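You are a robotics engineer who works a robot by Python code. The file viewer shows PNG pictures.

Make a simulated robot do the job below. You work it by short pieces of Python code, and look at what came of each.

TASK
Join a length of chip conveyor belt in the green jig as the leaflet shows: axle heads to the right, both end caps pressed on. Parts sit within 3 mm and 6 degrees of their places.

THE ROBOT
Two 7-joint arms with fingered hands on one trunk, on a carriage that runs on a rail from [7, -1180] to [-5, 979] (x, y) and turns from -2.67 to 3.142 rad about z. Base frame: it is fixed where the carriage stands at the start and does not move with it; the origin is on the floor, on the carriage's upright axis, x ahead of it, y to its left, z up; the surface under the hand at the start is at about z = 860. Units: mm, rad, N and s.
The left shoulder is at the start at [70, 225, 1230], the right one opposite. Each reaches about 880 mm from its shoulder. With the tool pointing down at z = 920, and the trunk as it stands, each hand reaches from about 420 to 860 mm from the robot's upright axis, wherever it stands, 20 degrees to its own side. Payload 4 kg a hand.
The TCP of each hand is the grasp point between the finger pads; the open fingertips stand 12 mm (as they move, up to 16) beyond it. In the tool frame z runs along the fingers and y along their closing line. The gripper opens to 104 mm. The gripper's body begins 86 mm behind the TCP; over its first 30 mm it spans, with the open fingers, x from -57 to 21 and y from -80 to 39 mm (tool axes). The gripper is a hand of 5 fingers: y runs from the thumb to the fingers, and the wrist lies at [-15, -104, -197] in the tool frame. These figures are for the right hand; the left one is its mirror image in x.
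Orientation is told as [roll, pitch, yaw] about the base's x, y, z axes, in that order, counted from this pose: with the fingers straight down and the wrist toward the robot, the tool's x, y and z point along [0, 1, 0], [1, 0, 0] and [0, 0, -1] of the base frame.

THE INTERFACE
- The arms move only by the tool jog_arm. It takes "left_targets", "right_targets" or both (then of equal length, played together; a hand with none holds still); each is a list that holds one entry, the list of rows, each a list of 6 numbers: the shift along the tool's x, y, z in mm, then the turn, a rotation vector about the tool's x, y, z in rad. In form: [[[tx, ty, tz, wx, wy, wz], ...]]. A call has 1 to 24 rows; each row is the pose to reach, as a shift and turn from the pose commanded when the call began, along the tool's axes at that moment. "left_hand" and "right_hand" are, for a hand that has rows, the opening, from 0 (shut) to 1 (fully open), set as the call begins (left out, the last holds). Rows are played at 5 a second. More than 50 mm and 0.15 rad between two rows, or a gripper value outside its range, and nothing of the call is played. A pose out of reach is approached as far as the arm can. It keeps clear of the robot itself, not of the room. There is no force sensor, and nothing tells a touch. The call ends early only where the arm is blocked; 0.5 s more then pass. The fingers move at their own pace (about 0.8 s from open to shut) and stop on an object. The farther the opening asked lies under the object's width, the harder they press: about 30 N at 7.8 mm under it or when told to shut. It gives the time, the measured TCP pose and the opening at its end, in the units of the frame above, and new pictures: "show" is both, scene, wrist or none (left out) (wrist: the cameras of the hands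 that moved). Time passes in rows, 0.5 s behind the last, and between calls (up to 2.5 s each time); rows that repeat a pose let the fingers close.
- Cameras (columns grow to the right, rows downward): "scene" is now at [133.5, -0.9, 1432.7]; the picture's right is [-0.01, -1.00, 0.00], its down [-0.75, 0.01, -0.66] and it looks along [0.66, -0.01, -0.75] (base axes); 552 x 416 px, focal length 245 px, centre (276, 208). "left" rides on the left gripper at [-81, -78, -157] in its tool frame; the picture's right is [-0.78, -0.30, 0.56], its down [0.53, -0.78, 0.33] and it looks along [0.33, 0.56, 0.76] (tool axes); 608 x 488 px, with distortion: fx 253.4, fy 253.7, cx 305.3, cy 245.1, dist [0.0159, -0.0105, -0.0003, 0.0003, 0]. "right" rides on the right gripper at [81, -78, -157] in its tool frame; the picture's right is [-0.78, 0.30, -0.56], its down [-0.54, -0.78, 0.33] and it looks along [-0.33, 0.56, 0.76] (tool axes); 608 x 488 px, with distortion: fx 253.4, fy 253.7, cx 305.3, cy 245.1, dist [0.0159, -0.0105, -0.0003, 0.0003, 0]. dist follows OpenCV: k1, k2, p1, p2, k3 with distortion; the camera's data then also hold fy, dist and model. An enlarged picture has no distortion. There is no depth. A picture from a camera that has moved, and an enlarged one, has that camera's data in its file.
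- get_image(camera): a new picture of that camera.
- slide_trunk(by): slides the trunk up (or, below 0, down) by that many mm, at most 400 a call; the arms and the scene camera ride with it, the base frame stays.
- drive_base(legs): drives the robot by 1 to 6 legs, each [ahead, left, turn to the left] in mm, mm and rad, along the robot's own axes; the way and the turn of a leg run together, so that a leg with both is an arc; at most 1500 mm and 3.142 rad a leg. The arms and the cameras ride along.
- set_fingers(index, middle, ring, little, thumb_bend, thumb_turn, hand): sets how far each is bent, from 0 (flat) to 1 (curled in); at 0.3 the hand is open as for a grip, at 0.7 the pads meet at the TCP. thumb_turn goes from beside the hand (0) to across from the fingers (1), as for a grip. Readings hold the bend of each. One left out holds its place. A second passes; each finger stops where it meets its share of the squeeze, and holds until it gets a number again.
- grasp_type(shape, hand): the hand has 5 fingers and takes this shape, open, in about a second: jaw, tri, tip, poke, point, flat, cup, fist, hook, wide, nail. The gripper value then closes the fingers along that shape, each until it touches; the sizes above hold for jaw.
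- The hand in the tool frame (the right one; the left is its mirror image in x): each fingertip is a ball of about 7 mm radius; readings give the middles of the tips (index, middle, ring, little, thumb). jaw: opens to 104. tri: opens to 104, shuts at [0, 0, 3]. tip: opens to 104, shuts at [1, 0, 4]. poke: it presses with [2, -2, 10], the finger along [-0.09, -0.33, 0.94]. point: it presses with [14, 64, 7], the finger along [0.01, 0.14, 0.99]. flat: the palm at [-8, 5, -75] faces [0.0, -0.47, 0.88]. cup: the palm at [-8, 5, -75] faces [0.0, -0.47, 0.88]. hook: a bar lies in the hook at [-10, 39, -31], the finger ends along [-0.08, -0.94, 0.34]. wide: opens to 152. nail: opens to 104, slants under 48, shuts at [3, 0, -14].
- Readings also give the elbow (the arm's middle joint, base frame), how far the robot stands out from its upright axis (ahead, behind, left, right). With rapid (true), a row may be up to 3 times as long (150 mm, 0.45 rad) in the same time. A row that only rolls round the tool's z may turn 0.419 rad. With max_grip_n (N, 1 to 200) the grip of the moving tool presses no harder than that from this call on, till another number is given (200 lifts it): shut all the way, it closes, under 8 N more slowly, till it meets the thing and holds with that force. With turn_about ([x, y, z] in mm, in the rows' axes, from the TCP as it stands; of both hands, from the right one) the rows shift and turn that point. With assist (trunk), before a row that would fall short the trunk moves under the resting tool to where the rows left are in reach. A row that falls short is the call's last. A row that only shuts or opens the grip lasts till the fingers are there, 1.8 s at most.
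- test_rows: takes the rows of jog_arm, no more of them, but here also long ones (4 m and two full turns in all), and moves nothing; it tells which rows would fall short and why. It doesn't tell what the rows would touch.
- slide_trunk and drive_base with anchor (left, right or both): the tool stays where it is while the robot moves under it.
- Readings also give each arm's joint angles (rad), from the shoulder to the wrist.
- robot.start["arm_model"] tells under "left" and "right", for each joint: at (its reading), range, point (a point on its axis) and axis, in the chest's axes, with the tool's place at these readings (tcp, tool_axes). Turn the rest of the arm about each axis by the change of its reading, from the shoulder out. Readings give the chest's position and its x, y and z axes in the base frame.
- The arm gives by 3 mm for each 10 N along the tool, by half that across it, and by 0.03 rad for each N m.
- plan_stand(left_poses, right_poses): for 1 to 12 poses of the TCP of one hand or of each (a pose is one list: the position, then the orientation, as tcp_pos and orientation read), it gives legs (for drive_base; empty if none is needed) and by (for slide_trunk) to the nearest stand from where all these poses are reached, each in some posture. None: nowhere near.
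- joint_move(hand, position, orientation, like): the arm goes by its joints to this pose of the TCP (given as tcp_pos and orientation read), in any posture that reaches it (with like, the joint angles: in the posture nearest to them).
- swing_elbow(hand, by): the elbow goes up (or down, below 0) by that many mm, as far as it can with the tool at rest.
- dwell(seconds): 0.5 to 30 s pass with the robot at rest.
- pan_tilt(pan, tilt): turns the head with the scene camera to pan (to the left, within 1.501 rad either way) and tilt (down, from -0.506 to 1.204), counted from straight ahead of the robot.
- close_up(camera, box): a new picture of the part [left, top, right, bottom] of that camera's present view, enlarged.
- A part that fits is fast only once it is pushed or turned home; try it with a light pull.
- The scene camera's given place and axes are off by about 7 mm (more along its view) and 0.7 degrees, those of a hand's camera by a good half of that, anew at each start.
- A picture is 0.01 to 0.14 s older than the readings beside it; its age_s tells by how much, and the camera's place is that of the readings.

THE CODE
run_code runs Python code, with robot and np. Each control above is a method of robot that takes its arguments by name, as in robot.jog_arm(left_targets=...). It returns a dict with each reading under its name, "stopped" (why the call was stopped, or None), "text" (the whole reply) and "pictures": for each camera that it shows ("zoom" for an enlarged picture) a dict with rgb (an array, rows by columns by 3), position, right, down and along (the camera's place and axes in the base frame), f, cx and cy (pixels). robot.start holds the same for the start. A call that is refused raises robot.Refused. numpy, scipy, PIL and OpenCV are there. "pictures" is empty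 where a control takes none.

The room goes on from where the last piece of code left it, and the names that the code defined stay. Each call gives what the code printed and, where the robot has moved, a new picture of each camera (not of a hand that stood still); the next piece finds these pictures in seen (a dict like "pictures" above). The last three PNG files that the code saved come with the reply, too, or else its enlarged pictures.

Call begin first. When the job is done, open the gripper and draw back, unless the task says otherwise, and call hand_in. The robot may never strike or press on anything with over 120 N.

Request:
begin()

```text
The code runs in /workdir/runs/start0.
clock: 0.0
left_tcp_pos: [526.0, 336.8, 1137.7]
left_orientation: [0.001, 0.0, 0.002]
left_finger_gap: 103.9
left_shape: jaw
left_bend: [0.3, 0.3, 0.3, 0.3, 0.3, 0.97]
left_fingertips: [[-6.2, 57.9, 2.8], [10.9, 59.1, 4.5], [27.8, 60.2, 0.7], [43.2, 56.9, -18.4], [-0.5, -59.2, 2.0]]
left_joint angles: [0.892, 0.974, -0.321, 2.009, 1.03, -1.784, 0.552]
left_elbow: [236.3, 504.4, 1120.2]
right_tcp_pos: [607.8, -143.5, 1176.4]
right_orientation: [0.0, 0.001, 0.0]
right_finger_gap: 103.8
right_shape: jaw
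right_bend: [0.3, 0.3, 0.3, 0.3, 0.3, 0.97]
right_fingertips: [[6.7, 58.7, 3.2], [-10.6, 59.2, 4.2], [-27.8, 59.7, 0.1], [-43.5, 56.6, -18.5], [0.4, -59.5, 1.1]]
right_joint angles: [1.496, 0.597, -1.031, 1.721, -2.135, 1.721, -2.224]
right_elbow: [362.8, -404.9, 1216.4]
trunk travel left (down, up): [-725.0, 215.0]
robot x, y, heading: [-0.9, -0.3, 0.001]
stands out: [684.0, 228.0, 1200.0, 1401.0]
chest position: [-0.6, 0.1, 1231.2]
chest axes: [[1.0, 0.0, 0.0], [0.0, 1.0, 0.0], [0.0, 0.0, 1.0]]
head pan, tilt: [-0.01, 0.852]
at 0 s; pictures: scene, right, left
```

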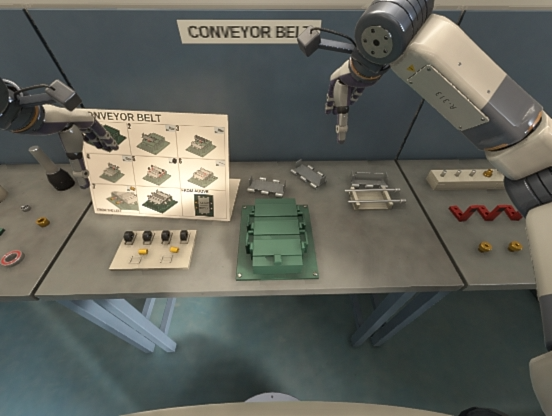

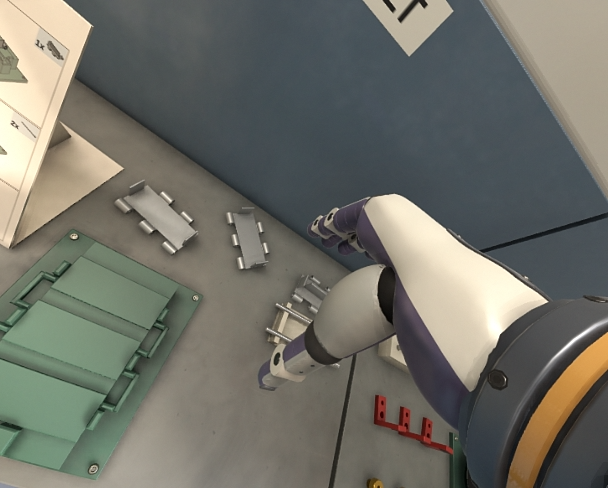

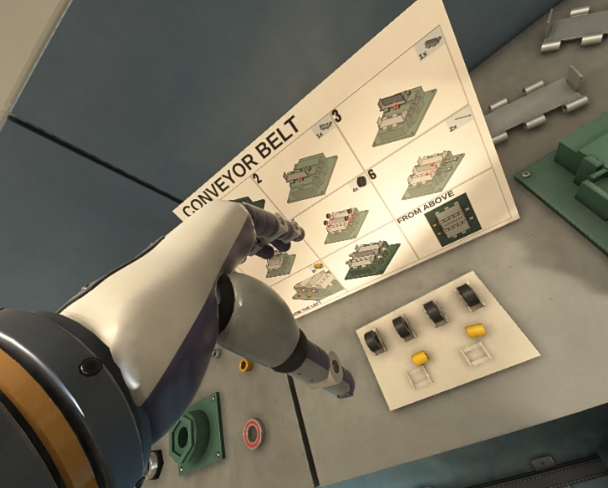

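```python
from PIL import Image
print(robot.start.keys())
print(robot.start['arm_model'])
def save(p,name):
    Image.fromarray(np.asarray(p['rgb']).astype('uint8')).save(name)
r=robot.close_up(camera='scene',box=[80,105,240,225]); save(r['pictures']['zoom'],'a.png')
print(r['text']); print({k:v for k,v in r['pictures']['zoom'].items() if k!='rgb'}, r['pictures']['zoom']['rgb'].shape)
r=robot.close_up(camera='scene',box=[225,150,415,290]); save(r['pictures']['zoom'],'b.png')
r=robot.close_up(camera='scene',box=[100,215,210,280]); save(r['pictures']['zoom'],'c.png')
```

```text
dict_keys(['stopped', 'text', 'clock', 'left_tcp_pos', 'left_orientation', 'left_finger_gap', 'left_shape', 'left_bend', 'left_fingertips', 'left_joint angles', 'left_elbow', 'right_tcp_pos', 'right_orientation', 'right_finger_gap', 'right_shape', 'right_bend', 'right_fingertips', 'right_joint angles', 'right_elbow', 'trunk travel left (down, up)', 'robot x, y, heading', 'stands out', 'chest position', 'chest axes', 'head pan, tilt', 'pictures', 'arm_model'])
{'left': {'at': [0.89204, 0.9732, -0.32149, 2.00887, 1.02905, -1.78425, 0.55222], 'range': [[-1.15192, 2.96706], [-0.40143, 2.56563], [-2.56563, 2.56563], [0.03491, 2.51327], [-2.86234, 2.86234], [-2.00713, 2.00713], [-3.00197, 3.00197]], 'point': [[70.0, 155.0, 0.0], [70.0, 225.0, 0.0], [114.6, 309.3, -36.0], [234.8, 502.5, -108.6], [304.6, 463.6, -41.5], [421.6, 352.2, 104.3], [454.7, 352.3, 60.4]], 'axis': [[0.0, -1.0, 0.0], [0.6278, 0.0, 0.7783], [-0.4379, -0.8267, 0.3533], [0.4122, -0.5338, -0.7383], [-0.5377, 0.5117, -0.6701], [-0.4177, -0.8521, -0.3154], [-0.6018, -0.0006, 0.7986]], 'slides': [False, False, False, False, False, False, False], 'tcp': [526.1, 337.3, -92.9], 'tool_axes': [[-0.0014, 1.0, -0.0003], [1.0, 0.0014, 0.0], [0.0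, -0.0003, -1.0]]}, 'right': {'at': [1.49662, 0.59603, -1.03166, 1.72107, -2.13524, 1.72037, -2.22268], 'range': [[-1.15192, 2.96706], [-0.40143, 2.56563], [-2.56563, 2.56563], [0.03491, 2.51327], [-2.86234, 2.86234], [-2.00713, 2.00713], [-3.00197, 3.00197]], 'point': [[70.0, -155.0, 0.0], [70.0, -225.0, 0.0], [154.1, -282.3, -6.3], [360.9, -401.7, -11.3], [418.7, -330.1, 38.0], [503.3, -159.1, 142.5], [536.4, -159.0, 98.6]], 'axis': [[0.0, -1.0, 0.0], [-0.0741, 0.0, -0.9972], [0.8253, -0.5614, -0.0614], [-0.2238, -0.4249, 0.8771], [0.3891, 0.7862, 0.4801], [-0.6353, 0.6065, -0.4781], [0.6016, 0.0005, -0.7988]], 'slides': [False, False, False, False, False, False, False], 'tcp': [607.7, -144.0, -54.8], 'tool_axes': [[-0.0005, 1.0, 0.0002], [1.0, 0.0005, -0.0002], [-0.0002, 0.0002, -1.0]]}}
3.45 times; it has an f, cx and cy of its own
{'position': array([ 1.3350e+02, -9.0000e-01,  1.4327e+03]), 'right': array([-0.0107, -0.9999,  0.    ]), 'down': array([-0.7521,  0.0081, -0.659 ]), 'along': array([ 0.659 , -0.0071, -0.7521]), 'f': 846.7, 'cx': 676.2, 'cy': 356.4, 'age_s': 0.019} (416, 552, 3)
at 0 s; pictures: a.png, b.png, c.png
```

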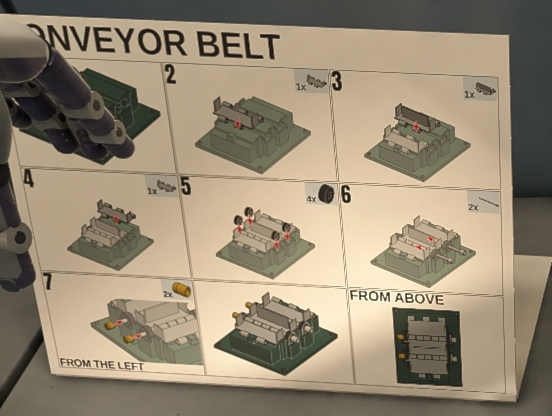

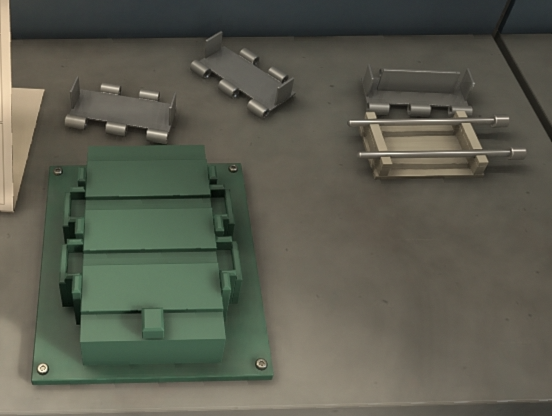

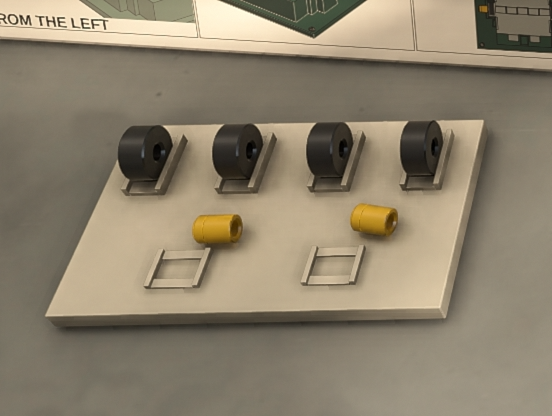

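```python
import cv2
def zoom(cam,box,name=None,scale=1):
    r=robot.close_up(camera=cam,box=box); p=r['pictures']['zoom']
    if name:
        im=np.asarray(p['rgb']).astype('uint8')
        if scale!=1: im=cv2.resize(im,None,fx=scale,fy=scale,interpolation=cv2.INTER_CUBIC)
        Image.fromarray(im).save(name)
    return p
zoom('scene',[125,118,185,163],'a.png',2)
zoom('scene',[175,118,235,163],'b.png',2)
zoom('scene',[88,150,148,195],'c.png',2)
```

```text
at 0 s; pictures: a.png, b.png, c.png
```

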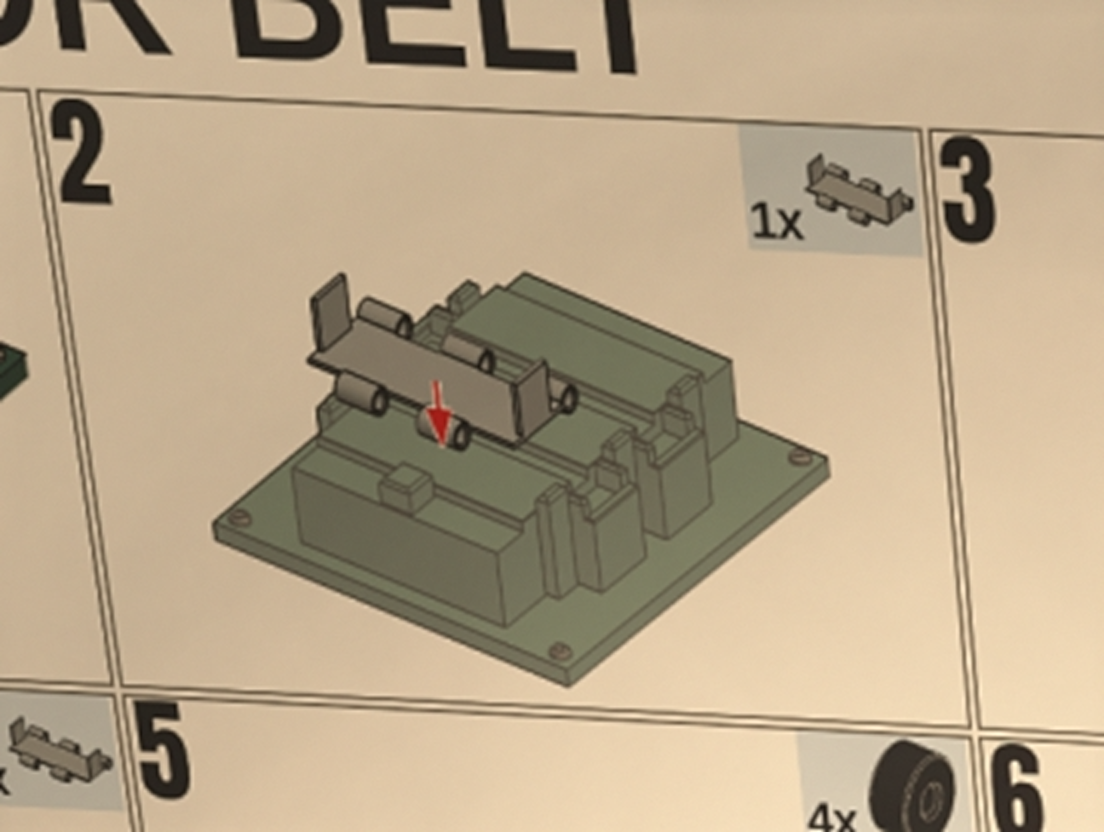

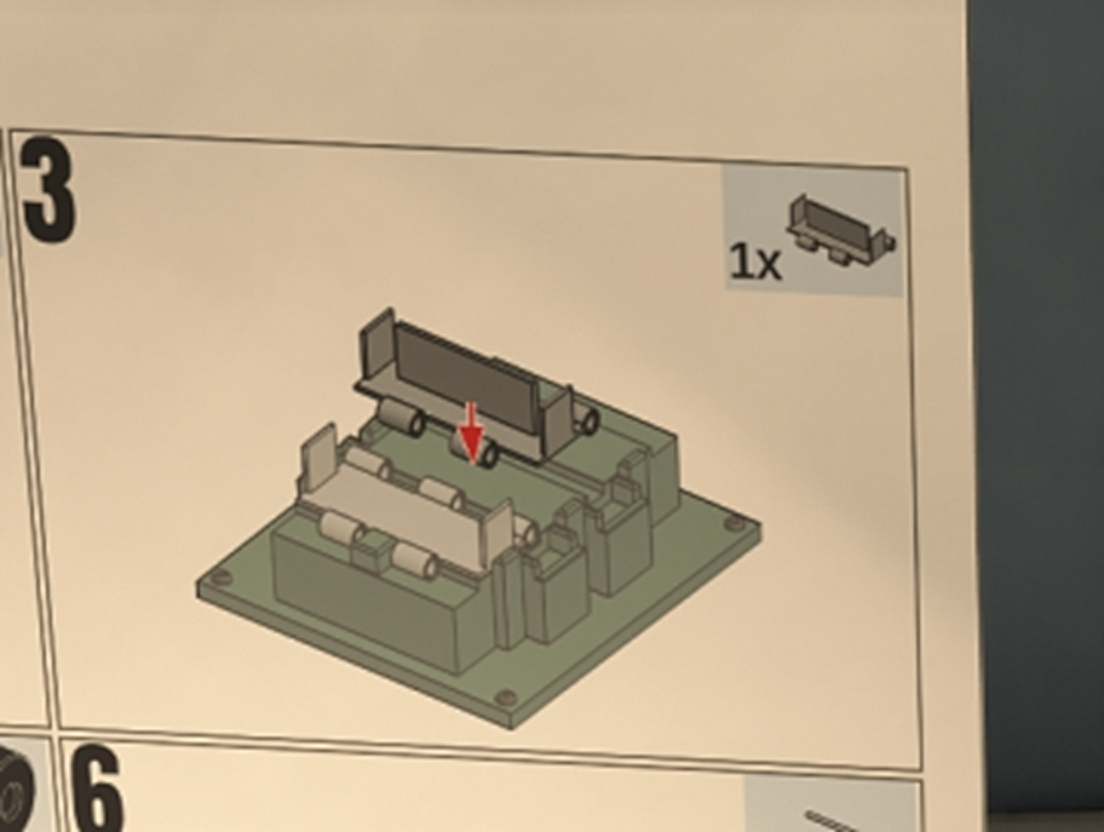

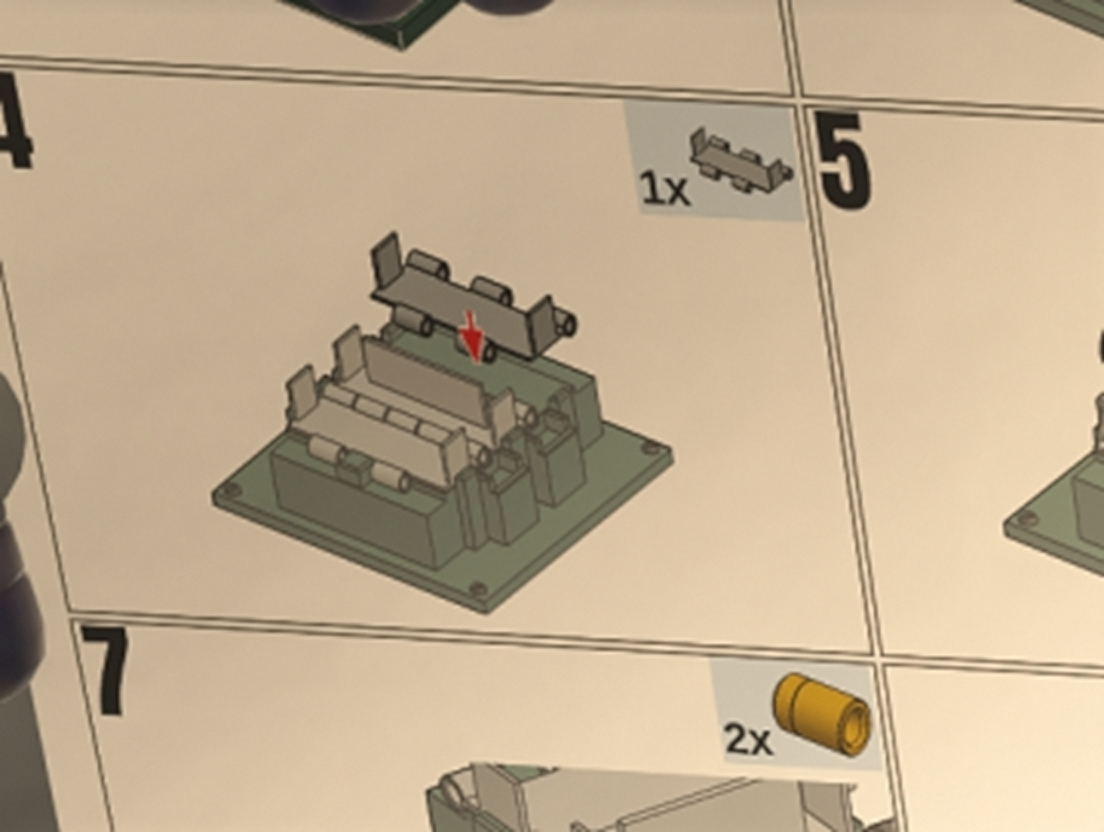

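```python
zoom('scene',[130,152,186,194],'a.png',2)
zoom('scene',[177,152,233,194],'b.png',2)
zoom('scene',[90,180,146,222],'c.png',2)
```

```text
at 0 s; pictures: a.png, b.png, c.png
```

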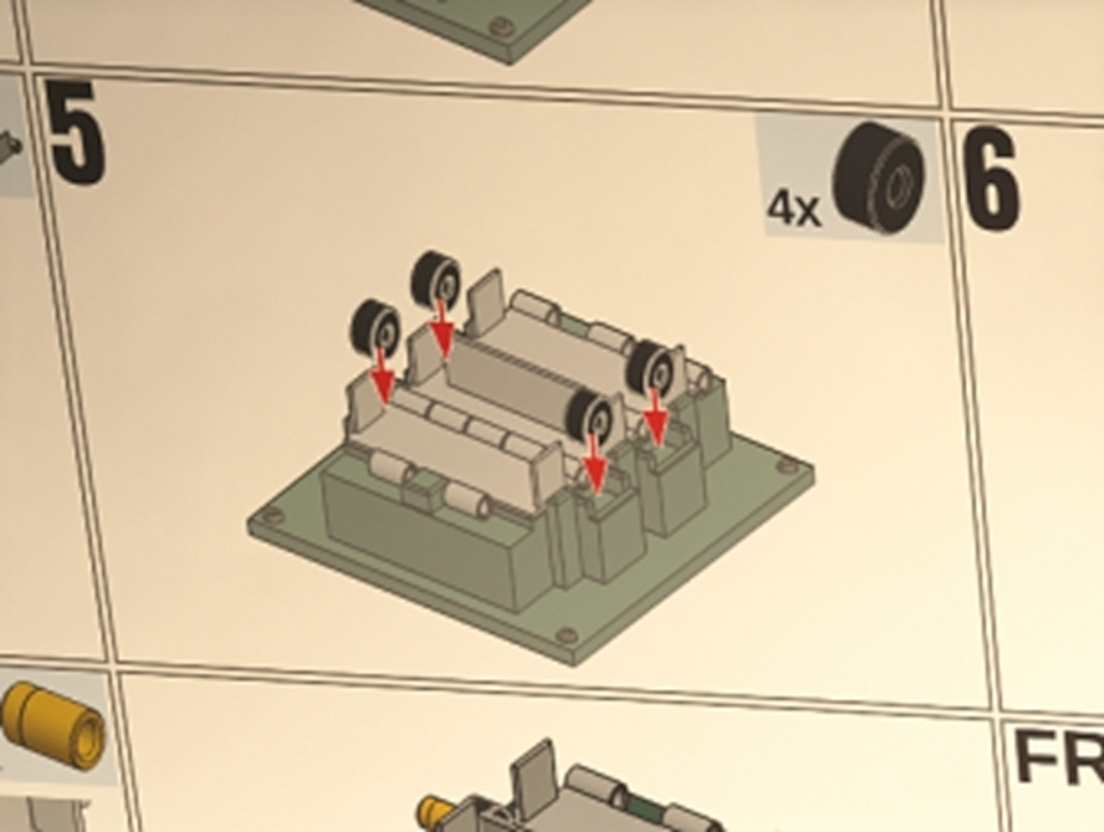

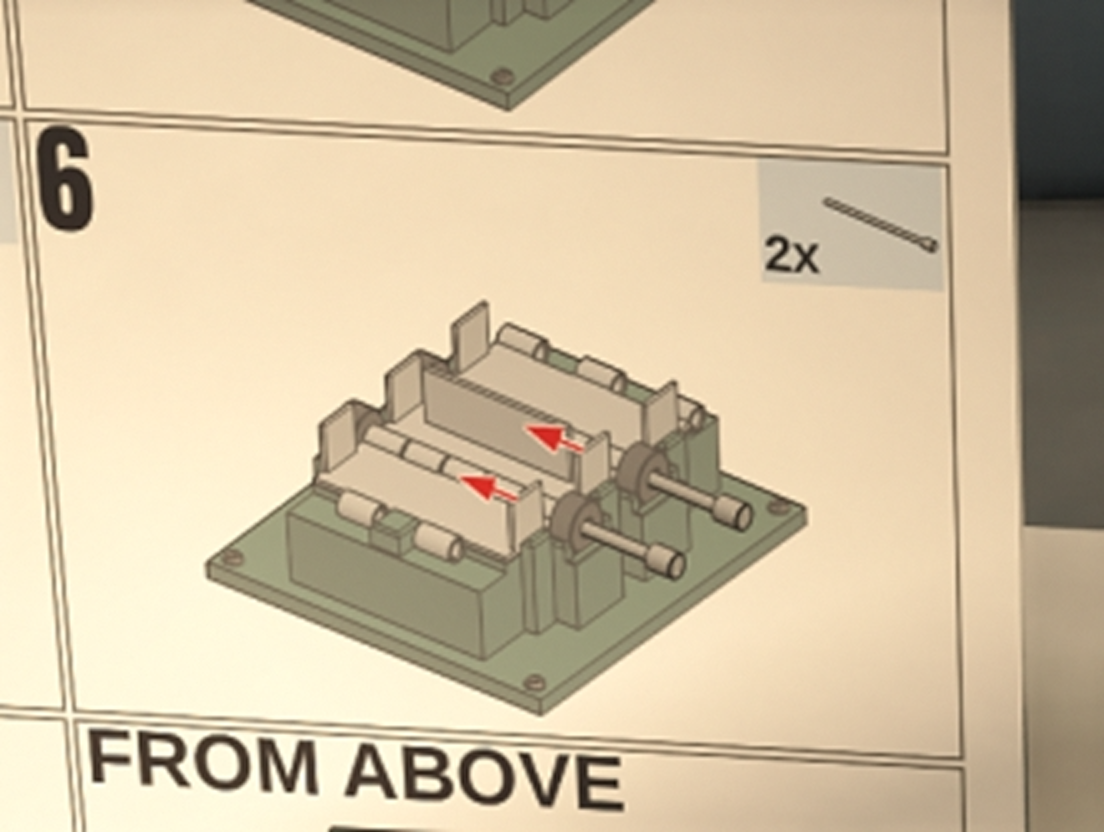

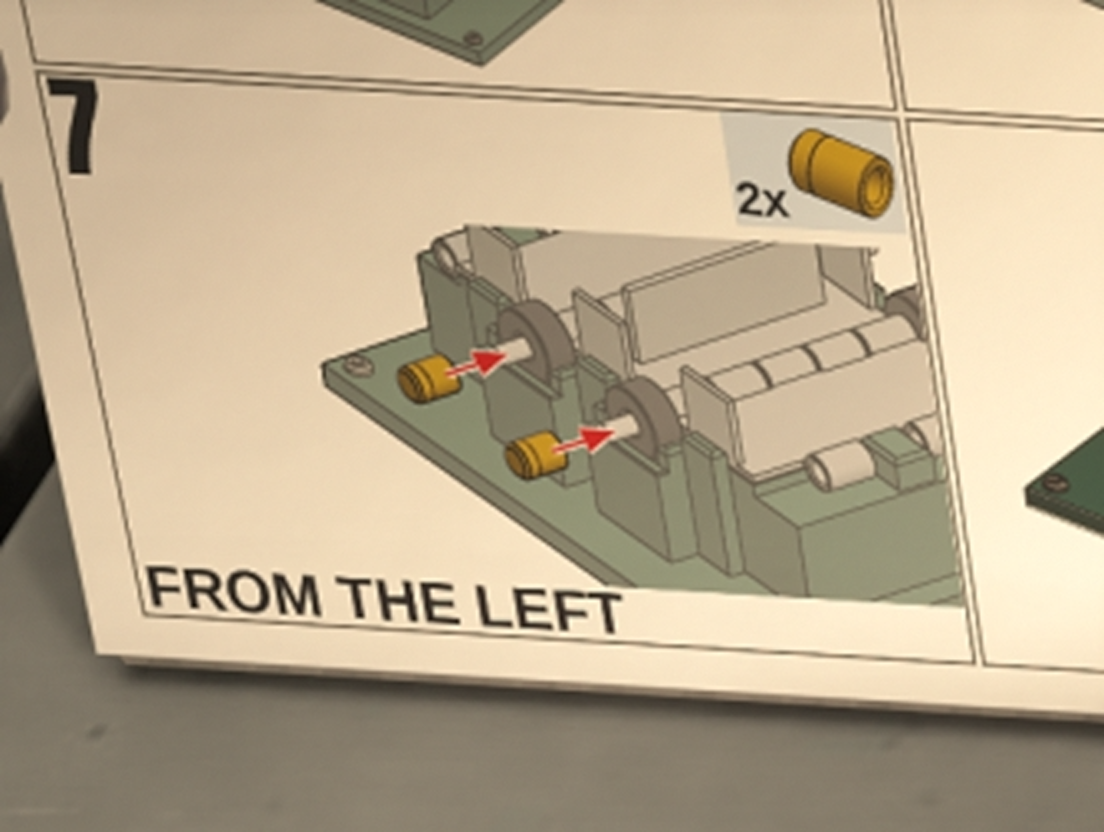

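```python
zoom('scene',[132,183,184,222],'a.png',2)
zoom('scene',[180,183,232,222],'b.png',2)
zoom('scene',[220,193,340,283],'c.png',2)
```

```text
at 0 s; pictures: a.png, b.png, c.png
```

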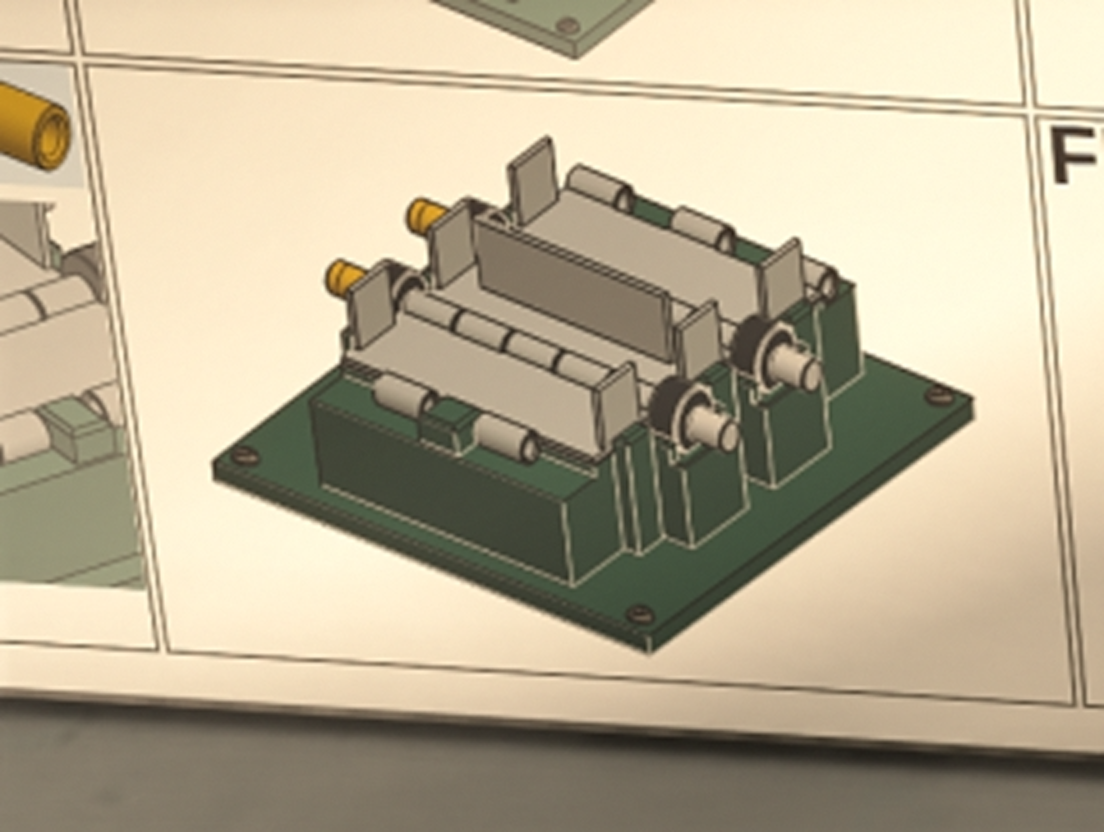

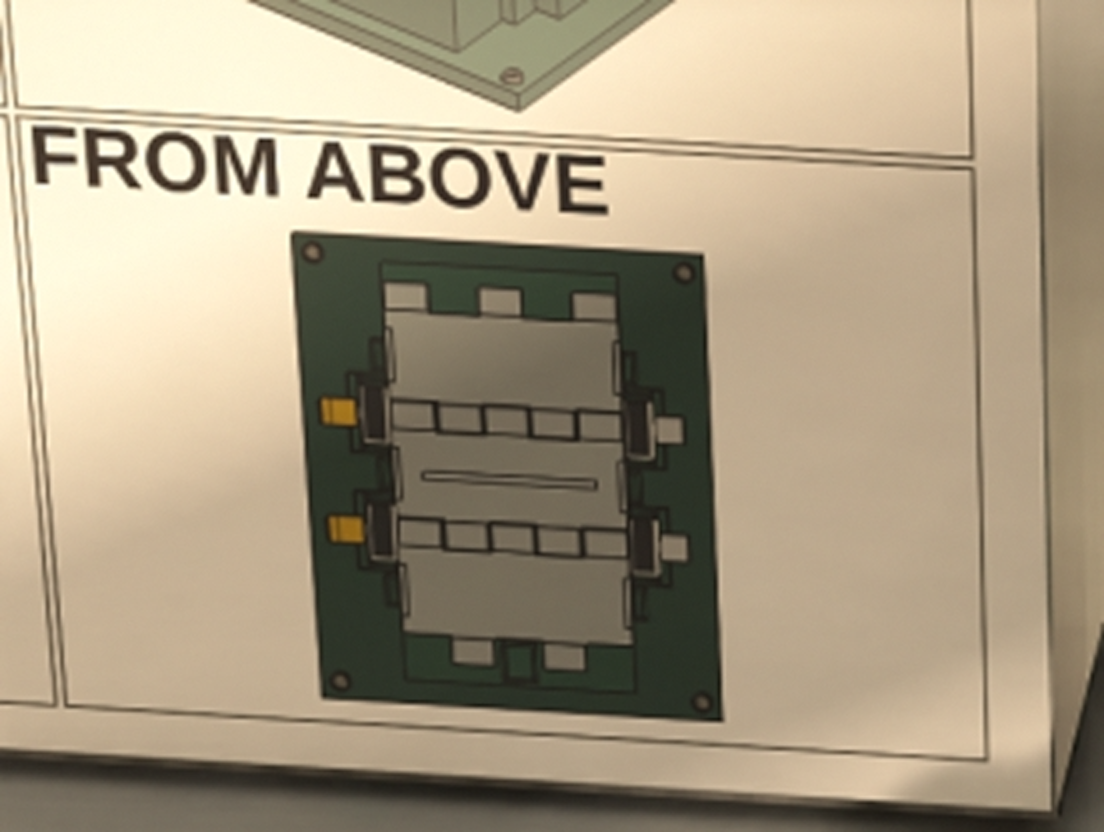

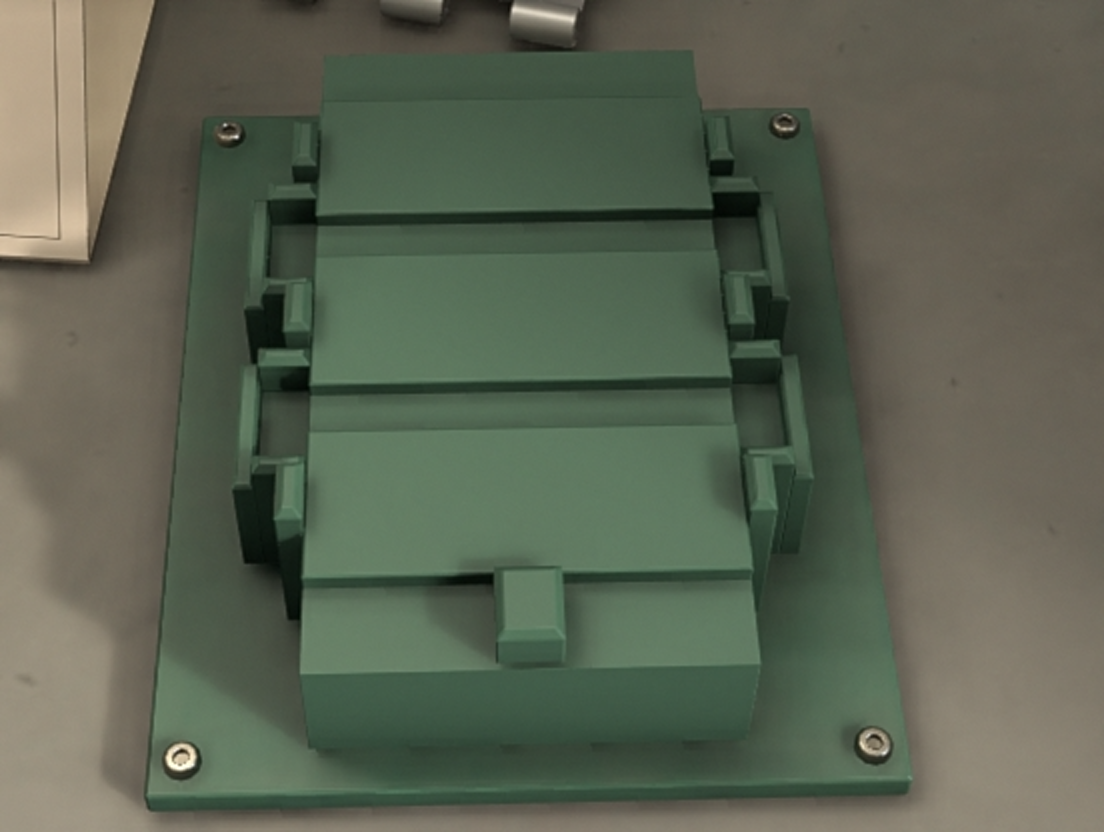

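```python
zoom('scene',[240,160,296,202],'a.png',2)
zoom('scene',[282,152,338,194],'b.png',2)
zoom('scene',[340,164,412,218],'c.png',2)
```

```text
at 0 s; pictures: a.png, b.png, c.png
```

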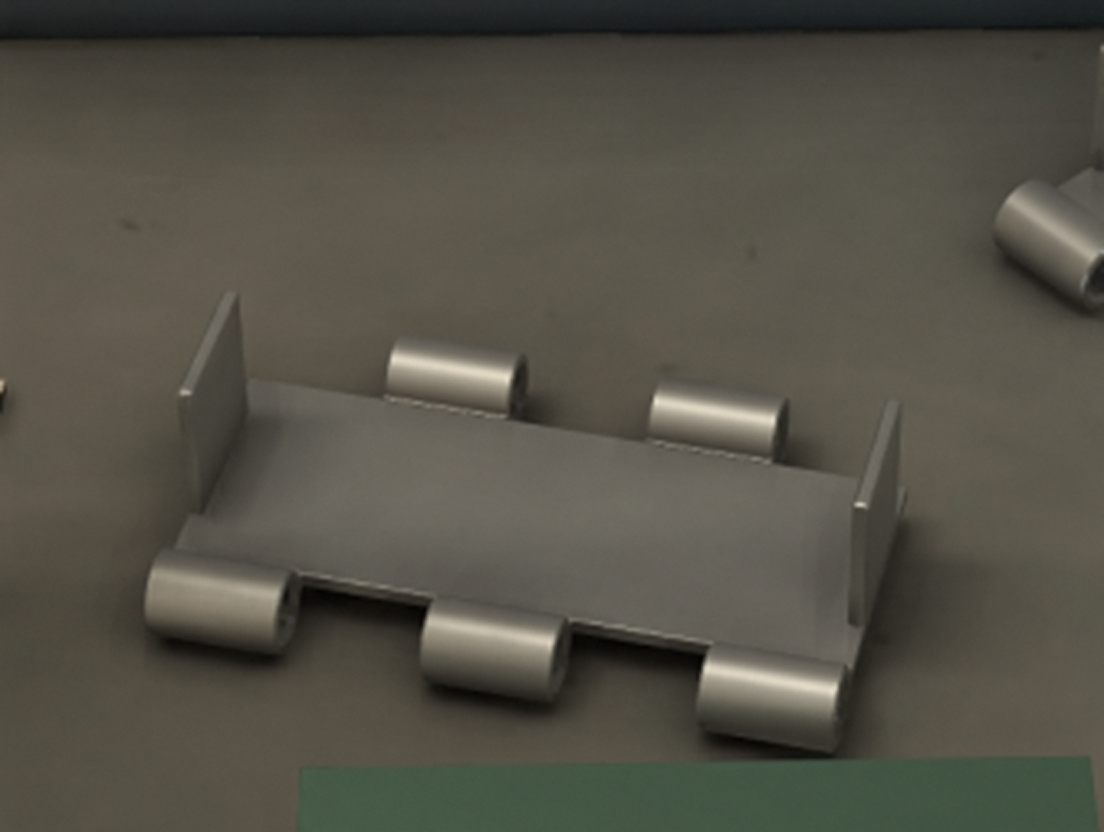

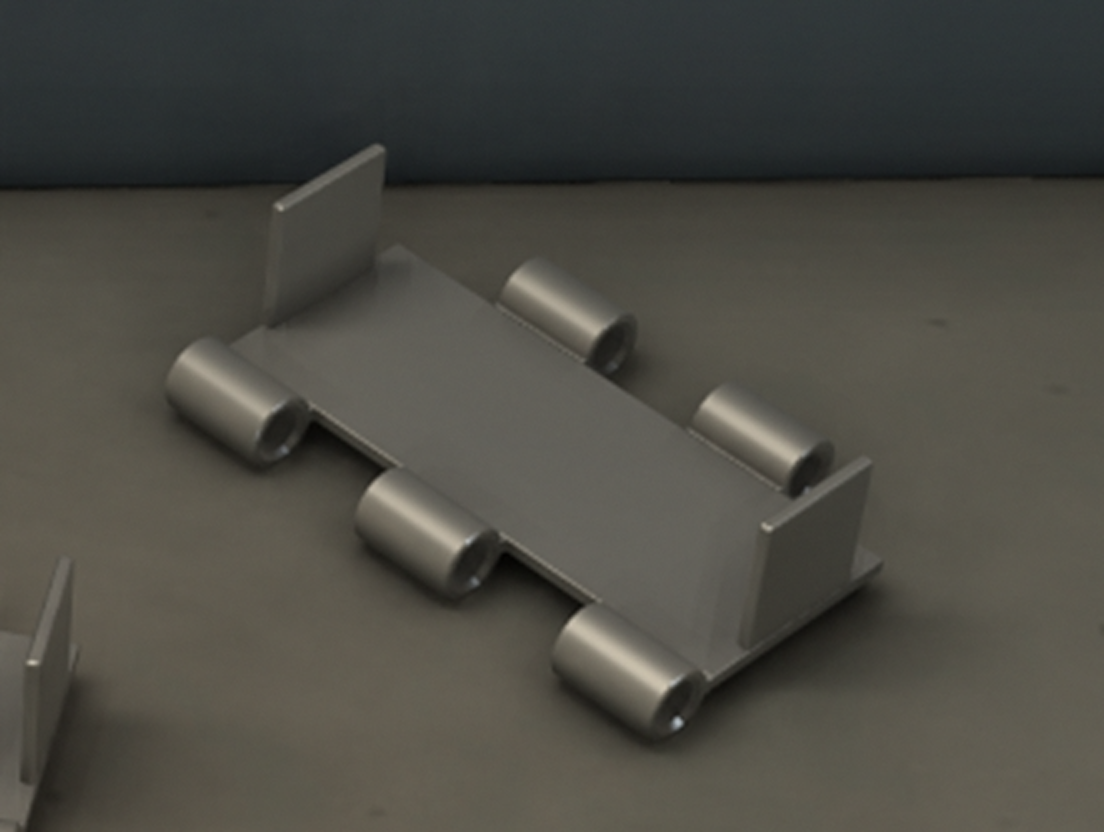

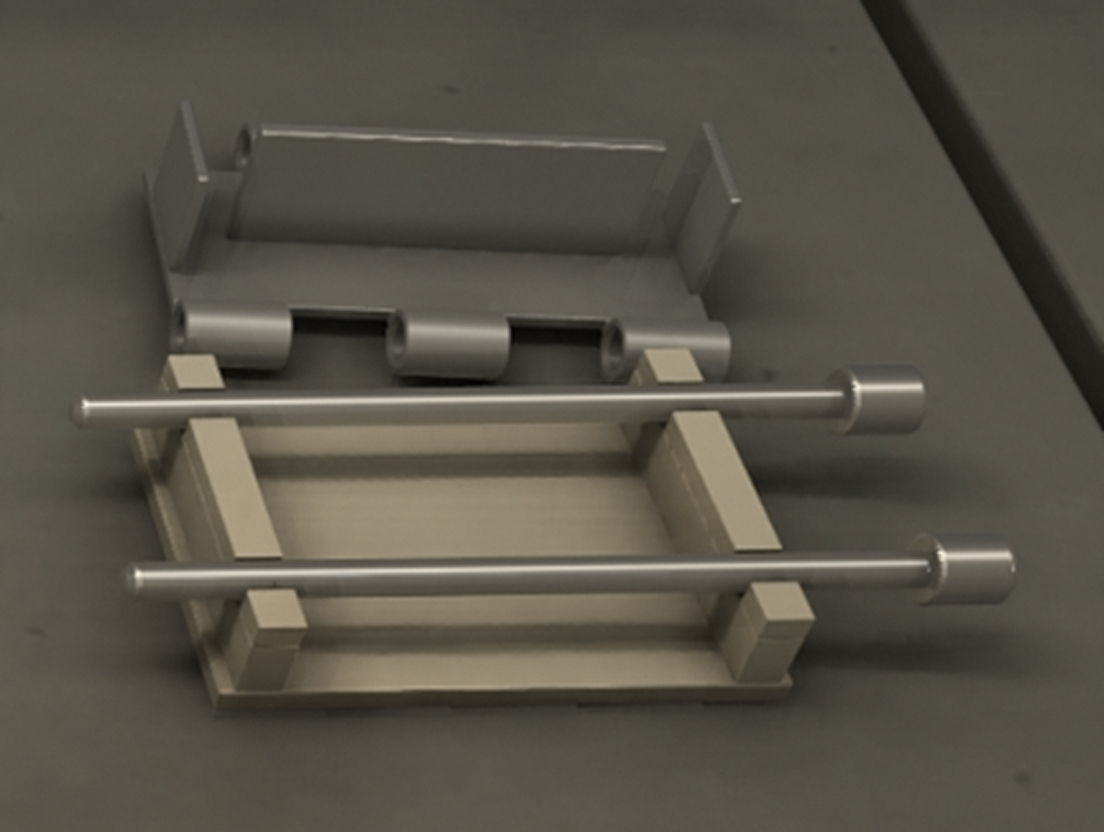

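```python
from scipy.spatial.transform import Rotation as Rot
np.set_printoptions(precision=2,suppress=True,linewidth=160)
R0=np.array([[0,1,0],[1,0,0],[0,0,-1.]])
def ori2R(o): return Rot.from_euler('xyz',o).as_matrix()@R0
def R2ori(R): return Rot.from_matrix(R@R0.T).as_euler('xyz')
def ray(p,u,v):
    f=p['f']; fy=p.get('fy',f)
    if 'dist' in p and p['dist'] is not None:
        K=np.array([[f,0,p['cx']],[0,fy,p['cy']],[0,0,1.]])
        x,y=cv2.undistortPoints(np.array([[[u,v]]],float),K,np.array(p['dist'],float))[0,0]
    else: x=(u-p['cx'])/f; y=(v-p['cy'])/fy
    d=np.array(p['along'])+x*np.array(p['right'])+y*np.array(p['down'])
    return np.array(p['position'],float),d/np.linalg.norm(d)
def onz(p,u,v,z):
    o,d=ray(p,u,v); return o+d*(z-o[2])/d[2]
def proj(p,X):
    X=np.atleast_2d(np.array(X,float))-np.array(p['position'])
    x=X@np.array(p['right']);y=X@np.array(p['down']);z=X@np.array(p['along'])
    x=x/z;y=y/z
    if 'dist' in p and p['dist'] is not None:
        k1,k2,p1,p2,k3=p['dist']; r2=x*x+y*y; s=1+k1*r2+k2*r2*r2+k3*r2**3
        x,y=x*s+2*p1*x*y+p2*(r2+2*x*x), y*s+p1*(r2+2*y*y)+2*p2*x*y
    return np.stack([p['cx']+p['f']*x,p['cy']+p.get('fy',p['f'])*y],1)
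def tri(obs):
    A=np.zeros((3,3));b=np.zeros(3);rs=[ray(*o) for o in obs]
    for o,d in rs:
        M=np.eye(3)-np.outer(d,d);A+=M;b+=M@o
    X=np.linalg.solve(A,b)
    return X,[round(float(np.linalg.norm(np.cross(X-o,d))),2) for o,d in rs]
S0=robot.start['pictures']['scene'];RR0=robot.start['pictures']['right'];L0=robot.start['pictures']['left']
print({k:v for k,v in RR0.items() if k!='rgb'})
for n,(u,v,z) in dict(jigNL=(236,280,860),jigNR=(319,279,860),jigFL=(242,206,865),jigFR=(308,205,865),pA=(266,187,866),pB=(309,175,866),pC=(367,181,866),ax1=(373,190,890),ax2=(377,201,890),roll1=(129,237,875),roll4=(184,236,875),cap1=(143,251,870),cap2=(174,250,870),wall=(300,162,860),edge=(300,291,860),leafBR=(229,221,860),leafBL=(95,217,860)).items():
    print(n,onz(S0,u,v,z))
print(tri([(S0,239.6,275.2),(L0,524,174)]))
print(tri([(S0,315,273.6),(RR0,93,468)]))
print(tri([(S0,305.3,206.4),(RR0,195,297)]))
print(tri([(S0,245,207.4),(RR0,74,236)]))
```

```text
{'position': array([ 528.7,  -63. , 1333.7]), 'right': array([ 0.3 , -0.78,  0.56]), 'down': array([-0.78, -0.53, -0.33]), 'along': array([ 0.56, -0.33, -0.76]), 'f': 253.4, 'cx': 305.3, 'cy': 245.1, 'fy': 253.7, 'dist': array([ 0.02, -0.01, -0.  ,  0.  ,  0.  ]), 'model': 'radial', 'age_s': 0.032}
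jigNL [400.08  94.96 860.  ]
jigNR [ 400.5  -110.22  860.  ]
jigFL [640.29  98.97 865.  ]
jigFR [ 642.26 -105.88  865.  ]
pA [723.08  25.94 866.  ]
pB [ 781.53 -122.74  866.  ]
pC [ 748.72 -316.75  866.  ]
ax1 [ 680.96 -311.61  890.  ]
ax2 [ 633.83 -310.89  890.  ]
roll1 [520.9  397.44 875.  ]
roll4 [522.6  247.64 875.  ]
cap1 [479.21 346.9  870.  ]
cap2 [481.4  265.78 870.  ]
wall [861.42 -97.85 860.  ]
edge [370.56 -60.9  860.  ]
leafBR [585.55 133.6  860.  ]
leafBL [605.16 538.18 860.  ]
(array([537.87,  91.42, 841.66]), [104.62, 104.62])
(array([ 412.89, -105.59,  863.91]), [4.25, 4.25])
(array([ 650.47, -105.01,  848.97]), [5.32, 5.32])
(array([651.13,  90.99, 845.17]), [1.47, 1.47])
at 0 s; pictures: none, as the robot has not moved
```

```python
import time,datetime
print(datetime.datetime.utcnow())
ST=dict(robot.start)
def upd(r):
    for k,v in r.items():
        if k not in('pictures','text'): ST[k]=v
    return r
def pose(h): return np.array(ST[h+'_tcp_pos'],float),ori2R(ST[h+'_orientation'])
def rowto(p0,Ra,p,R):
    return list(Ra.T@(np.array(p)-p0))+list(Rot.from_matrix(Ra.T@R).as_rotvec())
for h in ['right','left']:
  for nm,P in dict(jig=[520,-5,930],A=[723,26,880],B=[781,-123,880],C=[749,-317,880]).items():
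    for yaw in [-90,-45,0,45,90]:
        try:
            r=robot.plan_stand(**{h+'_poses':[P+[0,0,np.radians(yaw)]]})
            print(h,nm,yaw,r.get('legs'),r.get('by'))
        except robot.Refused as e: print(h,nm,yaw,'REF',e)
print(r['text'])
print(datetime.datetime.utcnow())
```

```text
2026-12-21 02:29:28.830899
right jig -90 [[-0.4, 68.8, 0.0]] 0.0
right jig -45 [] 0.0
right jig 0 [] 0.0
right jig 45 [] 0.0
right jig 90 [] 0.0
right A -90 [[0.0, 0.0, 1.047]] 0.0
right A -45 [[0.0, 0.0, 0.524]] -100.0
right A 0 [[0.0, 0.0, 0.524]] 0.0
right A 45 [[0.0, 0.0, 0.524]] 0.0
right A 90 [[0.0, 0.0, 1.047]] 0.0
right B -90 [[0.0, 0.0, 1.047]] -100.0
right B -45 [[0.0, 0.0, 0.524]] -100.0
right B 0 [[0.0, 0.0, 0.524]] 0.0
right B 45 [[0.0, 0.0, 0.524]] -100.0
right B 90 [[0.8, -144.6, 0.0], [0.0, 0.0, 1.047]] -100.0
right C -90 [[0.0, 0.0, 1.047]] -100.0
right C -45 [[0.0, 0.0, 0.524]] 0.0
right C 0 [[0.0, 0.0, 0.524]] 0.0
right C 45 [[0.8, -144.6, 0.0], [0.0, 0.0, 0.524]] -100.0
right C 90 [[1.6, -294.6, 0.0], [0.0, 0.0, 1.047]] -100.0
left jig -90 [] 0.0
left jig -45 [] 0.0
left jig 0 [] 0.0
left jig 45 [] 0.0
left jig 90 [[0.4, -69.6, 0.0]] 0.0
left A -90 [[0.0, 0.0, -1.047]] -100.0
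left A -45 [[0.0, 0.0, -0.524]] 0.0
left A 0 [[0.0, 0.0, -0.262]] -100.0
left A 45 [[0.0, 0.0, -0.524]] 0.0
left A 90 [[0.0, 0.0, -1.047]] 0.0
left B -90 [[0.0, 0.0, -1.047]] -100.0
left B -45 [[0.0, 0.0, -1.047]] 0.0
left B 0 [[0.8, -144.6, 0.0], [0.0, 0.0, -0.524]] -100.0
left B 45 [[0.0, 0.0, -1.047]] -100.0
left B 90 [[1.2, -219.6, 0.0], [0.0, 0.0, -1.047]] -100.0
left C -90 [[1.2, -219.6, 0.0], [0.0, 0.0, -1.047]] -100.0
left C -45 [[0.4, -69.6, 0.0], [0.0, 0.0, -1.047]] 0.0
left C 0 [[0.4, -69.6, 0.0], [0.0, 0.0, -1.047]] 0.0
left C 45 [[0.8, -144.6, 0.0], [0.0, 0.0, -1.047]] -100.0
left C 90 [[1.6, -294.6, 0.0], [0.0, 0.0, -1.047]] -100.0
legs: [[1.6, -294.6, 0.0], [0.0, 0.0, -1.047]]
by: -100.0
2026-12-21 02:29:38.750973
at 0 s; pictures: scene
```

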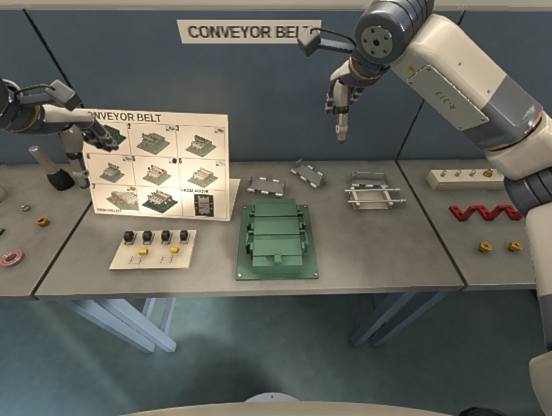

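```python
from scipy.optimize import least_squares
AM=robot.start['arm_model']
def rotm(a,t):
    a=np.asarray(a,float);a=a/np.linalg.norm(a);K=np.array([[0,-a[2],a[1]],[a[2],0,-a[0]],[-a[1],a[0],0]])
    return np.eye(3)+np.sin(t)*K+(1-np.cos(t))*K@K
def fk(h,q,chest=None,head=0.,full=False):
    m=AM[h];R=np.eye(3);t=np.zeros(3);pts=[];axs=[]
    for i in range(7):
        P=np.array(m['point'][i]);pts.append(R@P+t);axs.append(R@np.array(m['axis'][i]))
        Ri=rotm(m['axis'][i],q[i]-m['at'][i]); t=t+R@(P-Ri@P); R=R@Ri
    p=R@np.array(m['tcp'])+t; Rt=R@np.array(m['tool_axes']).T
    if chest is None: chest=np.array(ST['chest position']);C=np.array(ST['chest axes']).T
    else: C=rotm([0,0,1],head)
    if full: return C@p+chest,C@Rt,np.array(pts)@C.T+chest,np.array(axs)@C.T
    return C@p+chest,C@Rt
def ik(h,p,R,q0,chest=None,head=0.,it=80,marg=0.06):
    rg=np.array(AM[h]['range']);lo=rg[:,0]+marg;hi=rg[:,1]-marg;q=np.clip(np.array(q0,float),lo,hi)
    for k in range(it):
        pp,RR,pts,axs=fk(h,q,chest,head,True)
        e=np.r_[(np.array(p)-pp)/300,Rot.from_matrix(R@RR.T).as_rotvec()]
        if np.linalg.norm(e)<1e-3: return q,True,pts
        J=np.vstack([np.cross(axs,pp-pts).T/300,axs.T])
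        w=np.ones(7)
        for _ in range(2):
            Jw=J*w
            dq=Jw.T@np.linalg.solve(Jw@Jw.T+1e-3*np.eye(6),e)
            w[((q<=lo+1e-6)&(dq<0))|((q>=hi-1e-6)&(dq>0))]=0
        dq*=min(1,0.4/ (np.abs(dq).max()+1e-9))
        q=np.clip(q+dq,lo,hi)
    return q,False,pts
rng=np.random.default_rng(0)
def iks(h,p,R,chest=None,head=0.,n=12):
    rg=np.array(AM[h]['range']);out=[]
    for k in range(n):
        q0=ST[h+'_joint angles'] if k==0 else rng.uniform(rg[:,0],rg[:,1])
        q,ok,pts=ik(h,p,R,q0,chest,head)
        if ok: out.append((q,pts))
    return out
def Y(deg,pitch=0,roll=0): return ori2R([np.radians(roll),np.radians(pitch),np.radians(deg)])
print(fk('right',ST['right_joint angles']))
t0=time.time()
for cz in [1231,1130]:
 for nm,P in dict(jig=[520,-5,930],A=[723,26,880],B=[781,-123,880],C=[749,-317,880]).items():
  for h in ['right','left']:
    print(cz,nm,h,[ (yaw,len(iks(h,P,Y(yaw),np.array([0,0,cz]),0,5))) for yaw in [-135,-90,-45,0,45,90,135,180]])
print(time.time()-t0)
```

```text
(array([ 607.06, -144.56, 1176.22]), array([[-0.,  1., -0.],
       [ 1.,  0., -0.],
       [-0., -0., -1.]]))
1231 jig right [(-135, 2), (-90, 3), (-45, 2), (0, 2), (45, 4), (90, 1), (135, 1), (180, 1)]
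1231 jig left [(-135, 1), (-90, 1), (-45, 3), (0, 4), (45, 3), (90, 3), (135, 0), (180, 1)]
1231 A right [(-135, 0), (-90, 0), (-45, 0), (0, 2), (45, 1), (90, 0), (135, 0), (180, 0)]
1231 A left [(-135, 0), (-90, 0), (-45, 4), (0, 4), (45, 3), (90, 0), (135, 0), (180, 0)]
1231 B right [(-135, 0), (-90, 0), (-45, 0), (0, 3), (45, 0), (90, 0), (135, 0), (180, 0)]
1231 B left [(-135, 0), (-90, 0), (-45, 0), (0, 0), (45, 0), (90, 0), (135, 0), (180, 0)]
1231 C right [(-135, 0), (-90, 0), (-45, 2), (0, 2), (45, 2), (90, 0), (135, 0), (180, 0)]
1231 C left [(-135, 0), (-90, 0), (-45, 0), (0, 0), (45, 0), (90, 0), (135, 0), (180, 0)]
1130 jig right [(-135, 1), (-90, 1), (-45, 3), (0, 3), (45, 1), (90, 2), (135, 1), (180, 2)]
1130 jig left [(-135, 3), (-90, 2), (-45, 2), (0, 2), (45, 1), (90, 3), (135, 1), (180, 2)]
1130 A right [(-135, 0), (-90, 0), (-45, 1), (0, 1), (45, 0), (90, 0), (135, 0), (180, 0)]
1130 A left [(-135, 0), (-90, 0), (-45, 2), (0, 4), (45, 3), (90, 0), (135, 0), (180, 0)]
1130 B right [(-135, 0), (-90, 0), (-45, 3), (0, 3), (45, 3), (90, 0), (135, 0), (180, 0)]
1130 B left [(-135, 0), (-90, 0), (-45, 0), (0, 0), (45, 0), (90, 0), (135, 0), (180, 0)]
1130 C right [(-135, 0), (-90, 0), (-45, 4), (0, 2), (45, 3), (90, 0), (135, 0), (180, 0)]
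1130 C left [(-135, 0), (-90, 0), (-45, 0), (0, 0), (45, 0), (90, 0), (135, 0), (180, 0)]
25.9640052318573
at 0 s; pictures: none, as the robot has not moved
```

```python
CMD={h:pose(h) for h in('left','right')}
def sync(h=None):
    for k in ([h] if h else ['left','right']): CMD[k]=pose(k)
def path(p0,Ra,p1,Rb,step,astep):
    rv=Rot.from_matrix(Ra.T@Rb).as_rotvec();d=np.array(p1,float)-p0
    n=max(1,int(np.ceil(max(np.linalg.norm(d)/step,np.linalg.norm(rv)/astep))))
    return [(p0+d*i/n,Ra@Rot.from_rotvec(rv*i/n).as_matrix()) for i in range(1,n+1)]
def play(h,ps,grip=None,force=None,quiet=False,**kw):
    r=None
    for i in range(0,len(ps),24):
        ch=ps[i:i+24];p0,Ra=CMD[h]
        a={h+'_targets':[[[float(x) for x in rowto(p0,Ra,p,R)] for p,R in ch]]}
        if grip is not None and i==0: a[h+'_hand']=float(grip)
        if force is not None: a['max_grip_n']=force
        r=upd(robot.jog_arm(**a,**kw));CMD[h]=ch[-1]
        if r['stopped'] or 'short' in r['text']:
            print('!!',r['stopped'],[l for l in r['text'].split('\n') if ':' not in l or 'short' in l]);sync(h);r['bad']=True;break
    if not quiet: rep(h)
    return r
def rep(h):
    p,R=pose(h);pc,Rc=CMD[h]
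    print(h,'t',ST['clock'],'p',p,'ori',np.degrees(ST[h+'_orientation']),'err',p-pc,np.degrees(Rot.from_matrix(R@Rc.T).as_rotvec()),'gap',ST[h+'_finger_gap'],'elb',ST[h+'_elbow'])
def move(h,p=None,R=None,step=35,astep=0.11,**kw):
    p0,Ra=CMD[h]
    return play(h,path(p0,Ra,p0 if p is None else p,Ra if R is None else R,step,astep),**kw)
def rel(h,d,**kw): return move(h,CMD[h][0]+np.array(d,float),**kw)
def test(h,poses):
    p0,Ra=CMD[h]
    r=robot.test_rows(**{h+'_targets':[[[float(x) for x in rowto(p0,Ra,np.array(p,float),R)] for p,R in poses]]});print(r['text']);return r
test('right',[([560,-90,1080],Y(0))])
r=move('right',[560,-90,1080],Y(0));print(r['text'])
```

```text
every row is in reach
right fingertips at the last pose, as now bent (base frame): [[618.0, -84.0, 1076.0], [619.0, -101.0, 1075.0], [619.0, -118.0, 1079.0], [617.0, -133.0, 1098.0], [501.0, -91.0, 1077.0]]
right t 1.2 p [ 558.1  -88.7 1076.6] ori [ 0.   -0.06  0.  ] err [-1.9  1.3 -3.4] [ 0.   -0.06  0.  ] gap 103.8 elb [360.5, -391.5, 1169.4]
clock: 1.2
left_tcp_pos: [526.1, 337.0, 1137.7]
left_orientation: [0.001, 0.0, 0.002]
left_finger_gap: 103.9
left_shape: jaw
left_bend: [0.3, 0.3, 0.3, 0.3, 0.3, 0.97]
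left_fingertips: [[-6.2, 57.9, 2.8], [10.9, 59.1, 4.5], [27.8, 60.2, 0.7], [43.2, 56.9, -18.4], [-0.5, -59.2, 2.0]]
left_joint angles: [0.892, 0.974, -0.321, 2.009, 1.03, -1.784, 0.552]
left_elbow: [236.3, 504.4, 1120.2]
right_tcp_pos: [558.1, -88.7, 1076.6]
right_orientation: [0.0, -0.001, 0.0]
right_finger_gap: 103.8
right_shape: jaw
right_bend: [0.3, 0.3, 0.3, 0.3, 0.3, 0.97]
right_fingertips: [[6.7, 58.7, 3.2], [-10.6, 59.2, 4.2], [-27.8, 59.7, 0.1], [-43.5, 56.6, -18.5], [0.4, -59.5, 1.1]]
right_joint angles: [1.337, 0.569, -1.155, 1.946, -2.283, 1.695, -1.969]
right_elbow: [360.5, -391.5, 1169.4]
right joints allow a turn about the tool's z of: [5.236, -0.873]
trunk travel left (down, up): [-725.0, 215.0]
robot x, y, heading: [-0.9, -0.3, 0.001]
stands out: [635.0, 228.0, 1200.0, 1401.0]
chest position: [-0.5, 0.3, 1231.2]
chest axes: [[1.0, 0.0, -0.0001], [0.0, 1.0, -0.0002], [0.0001, 0.0002, 1.0]]
head pan, tilt: [-0.01, 0.852]
at 1 s; pictures: scene, right
```

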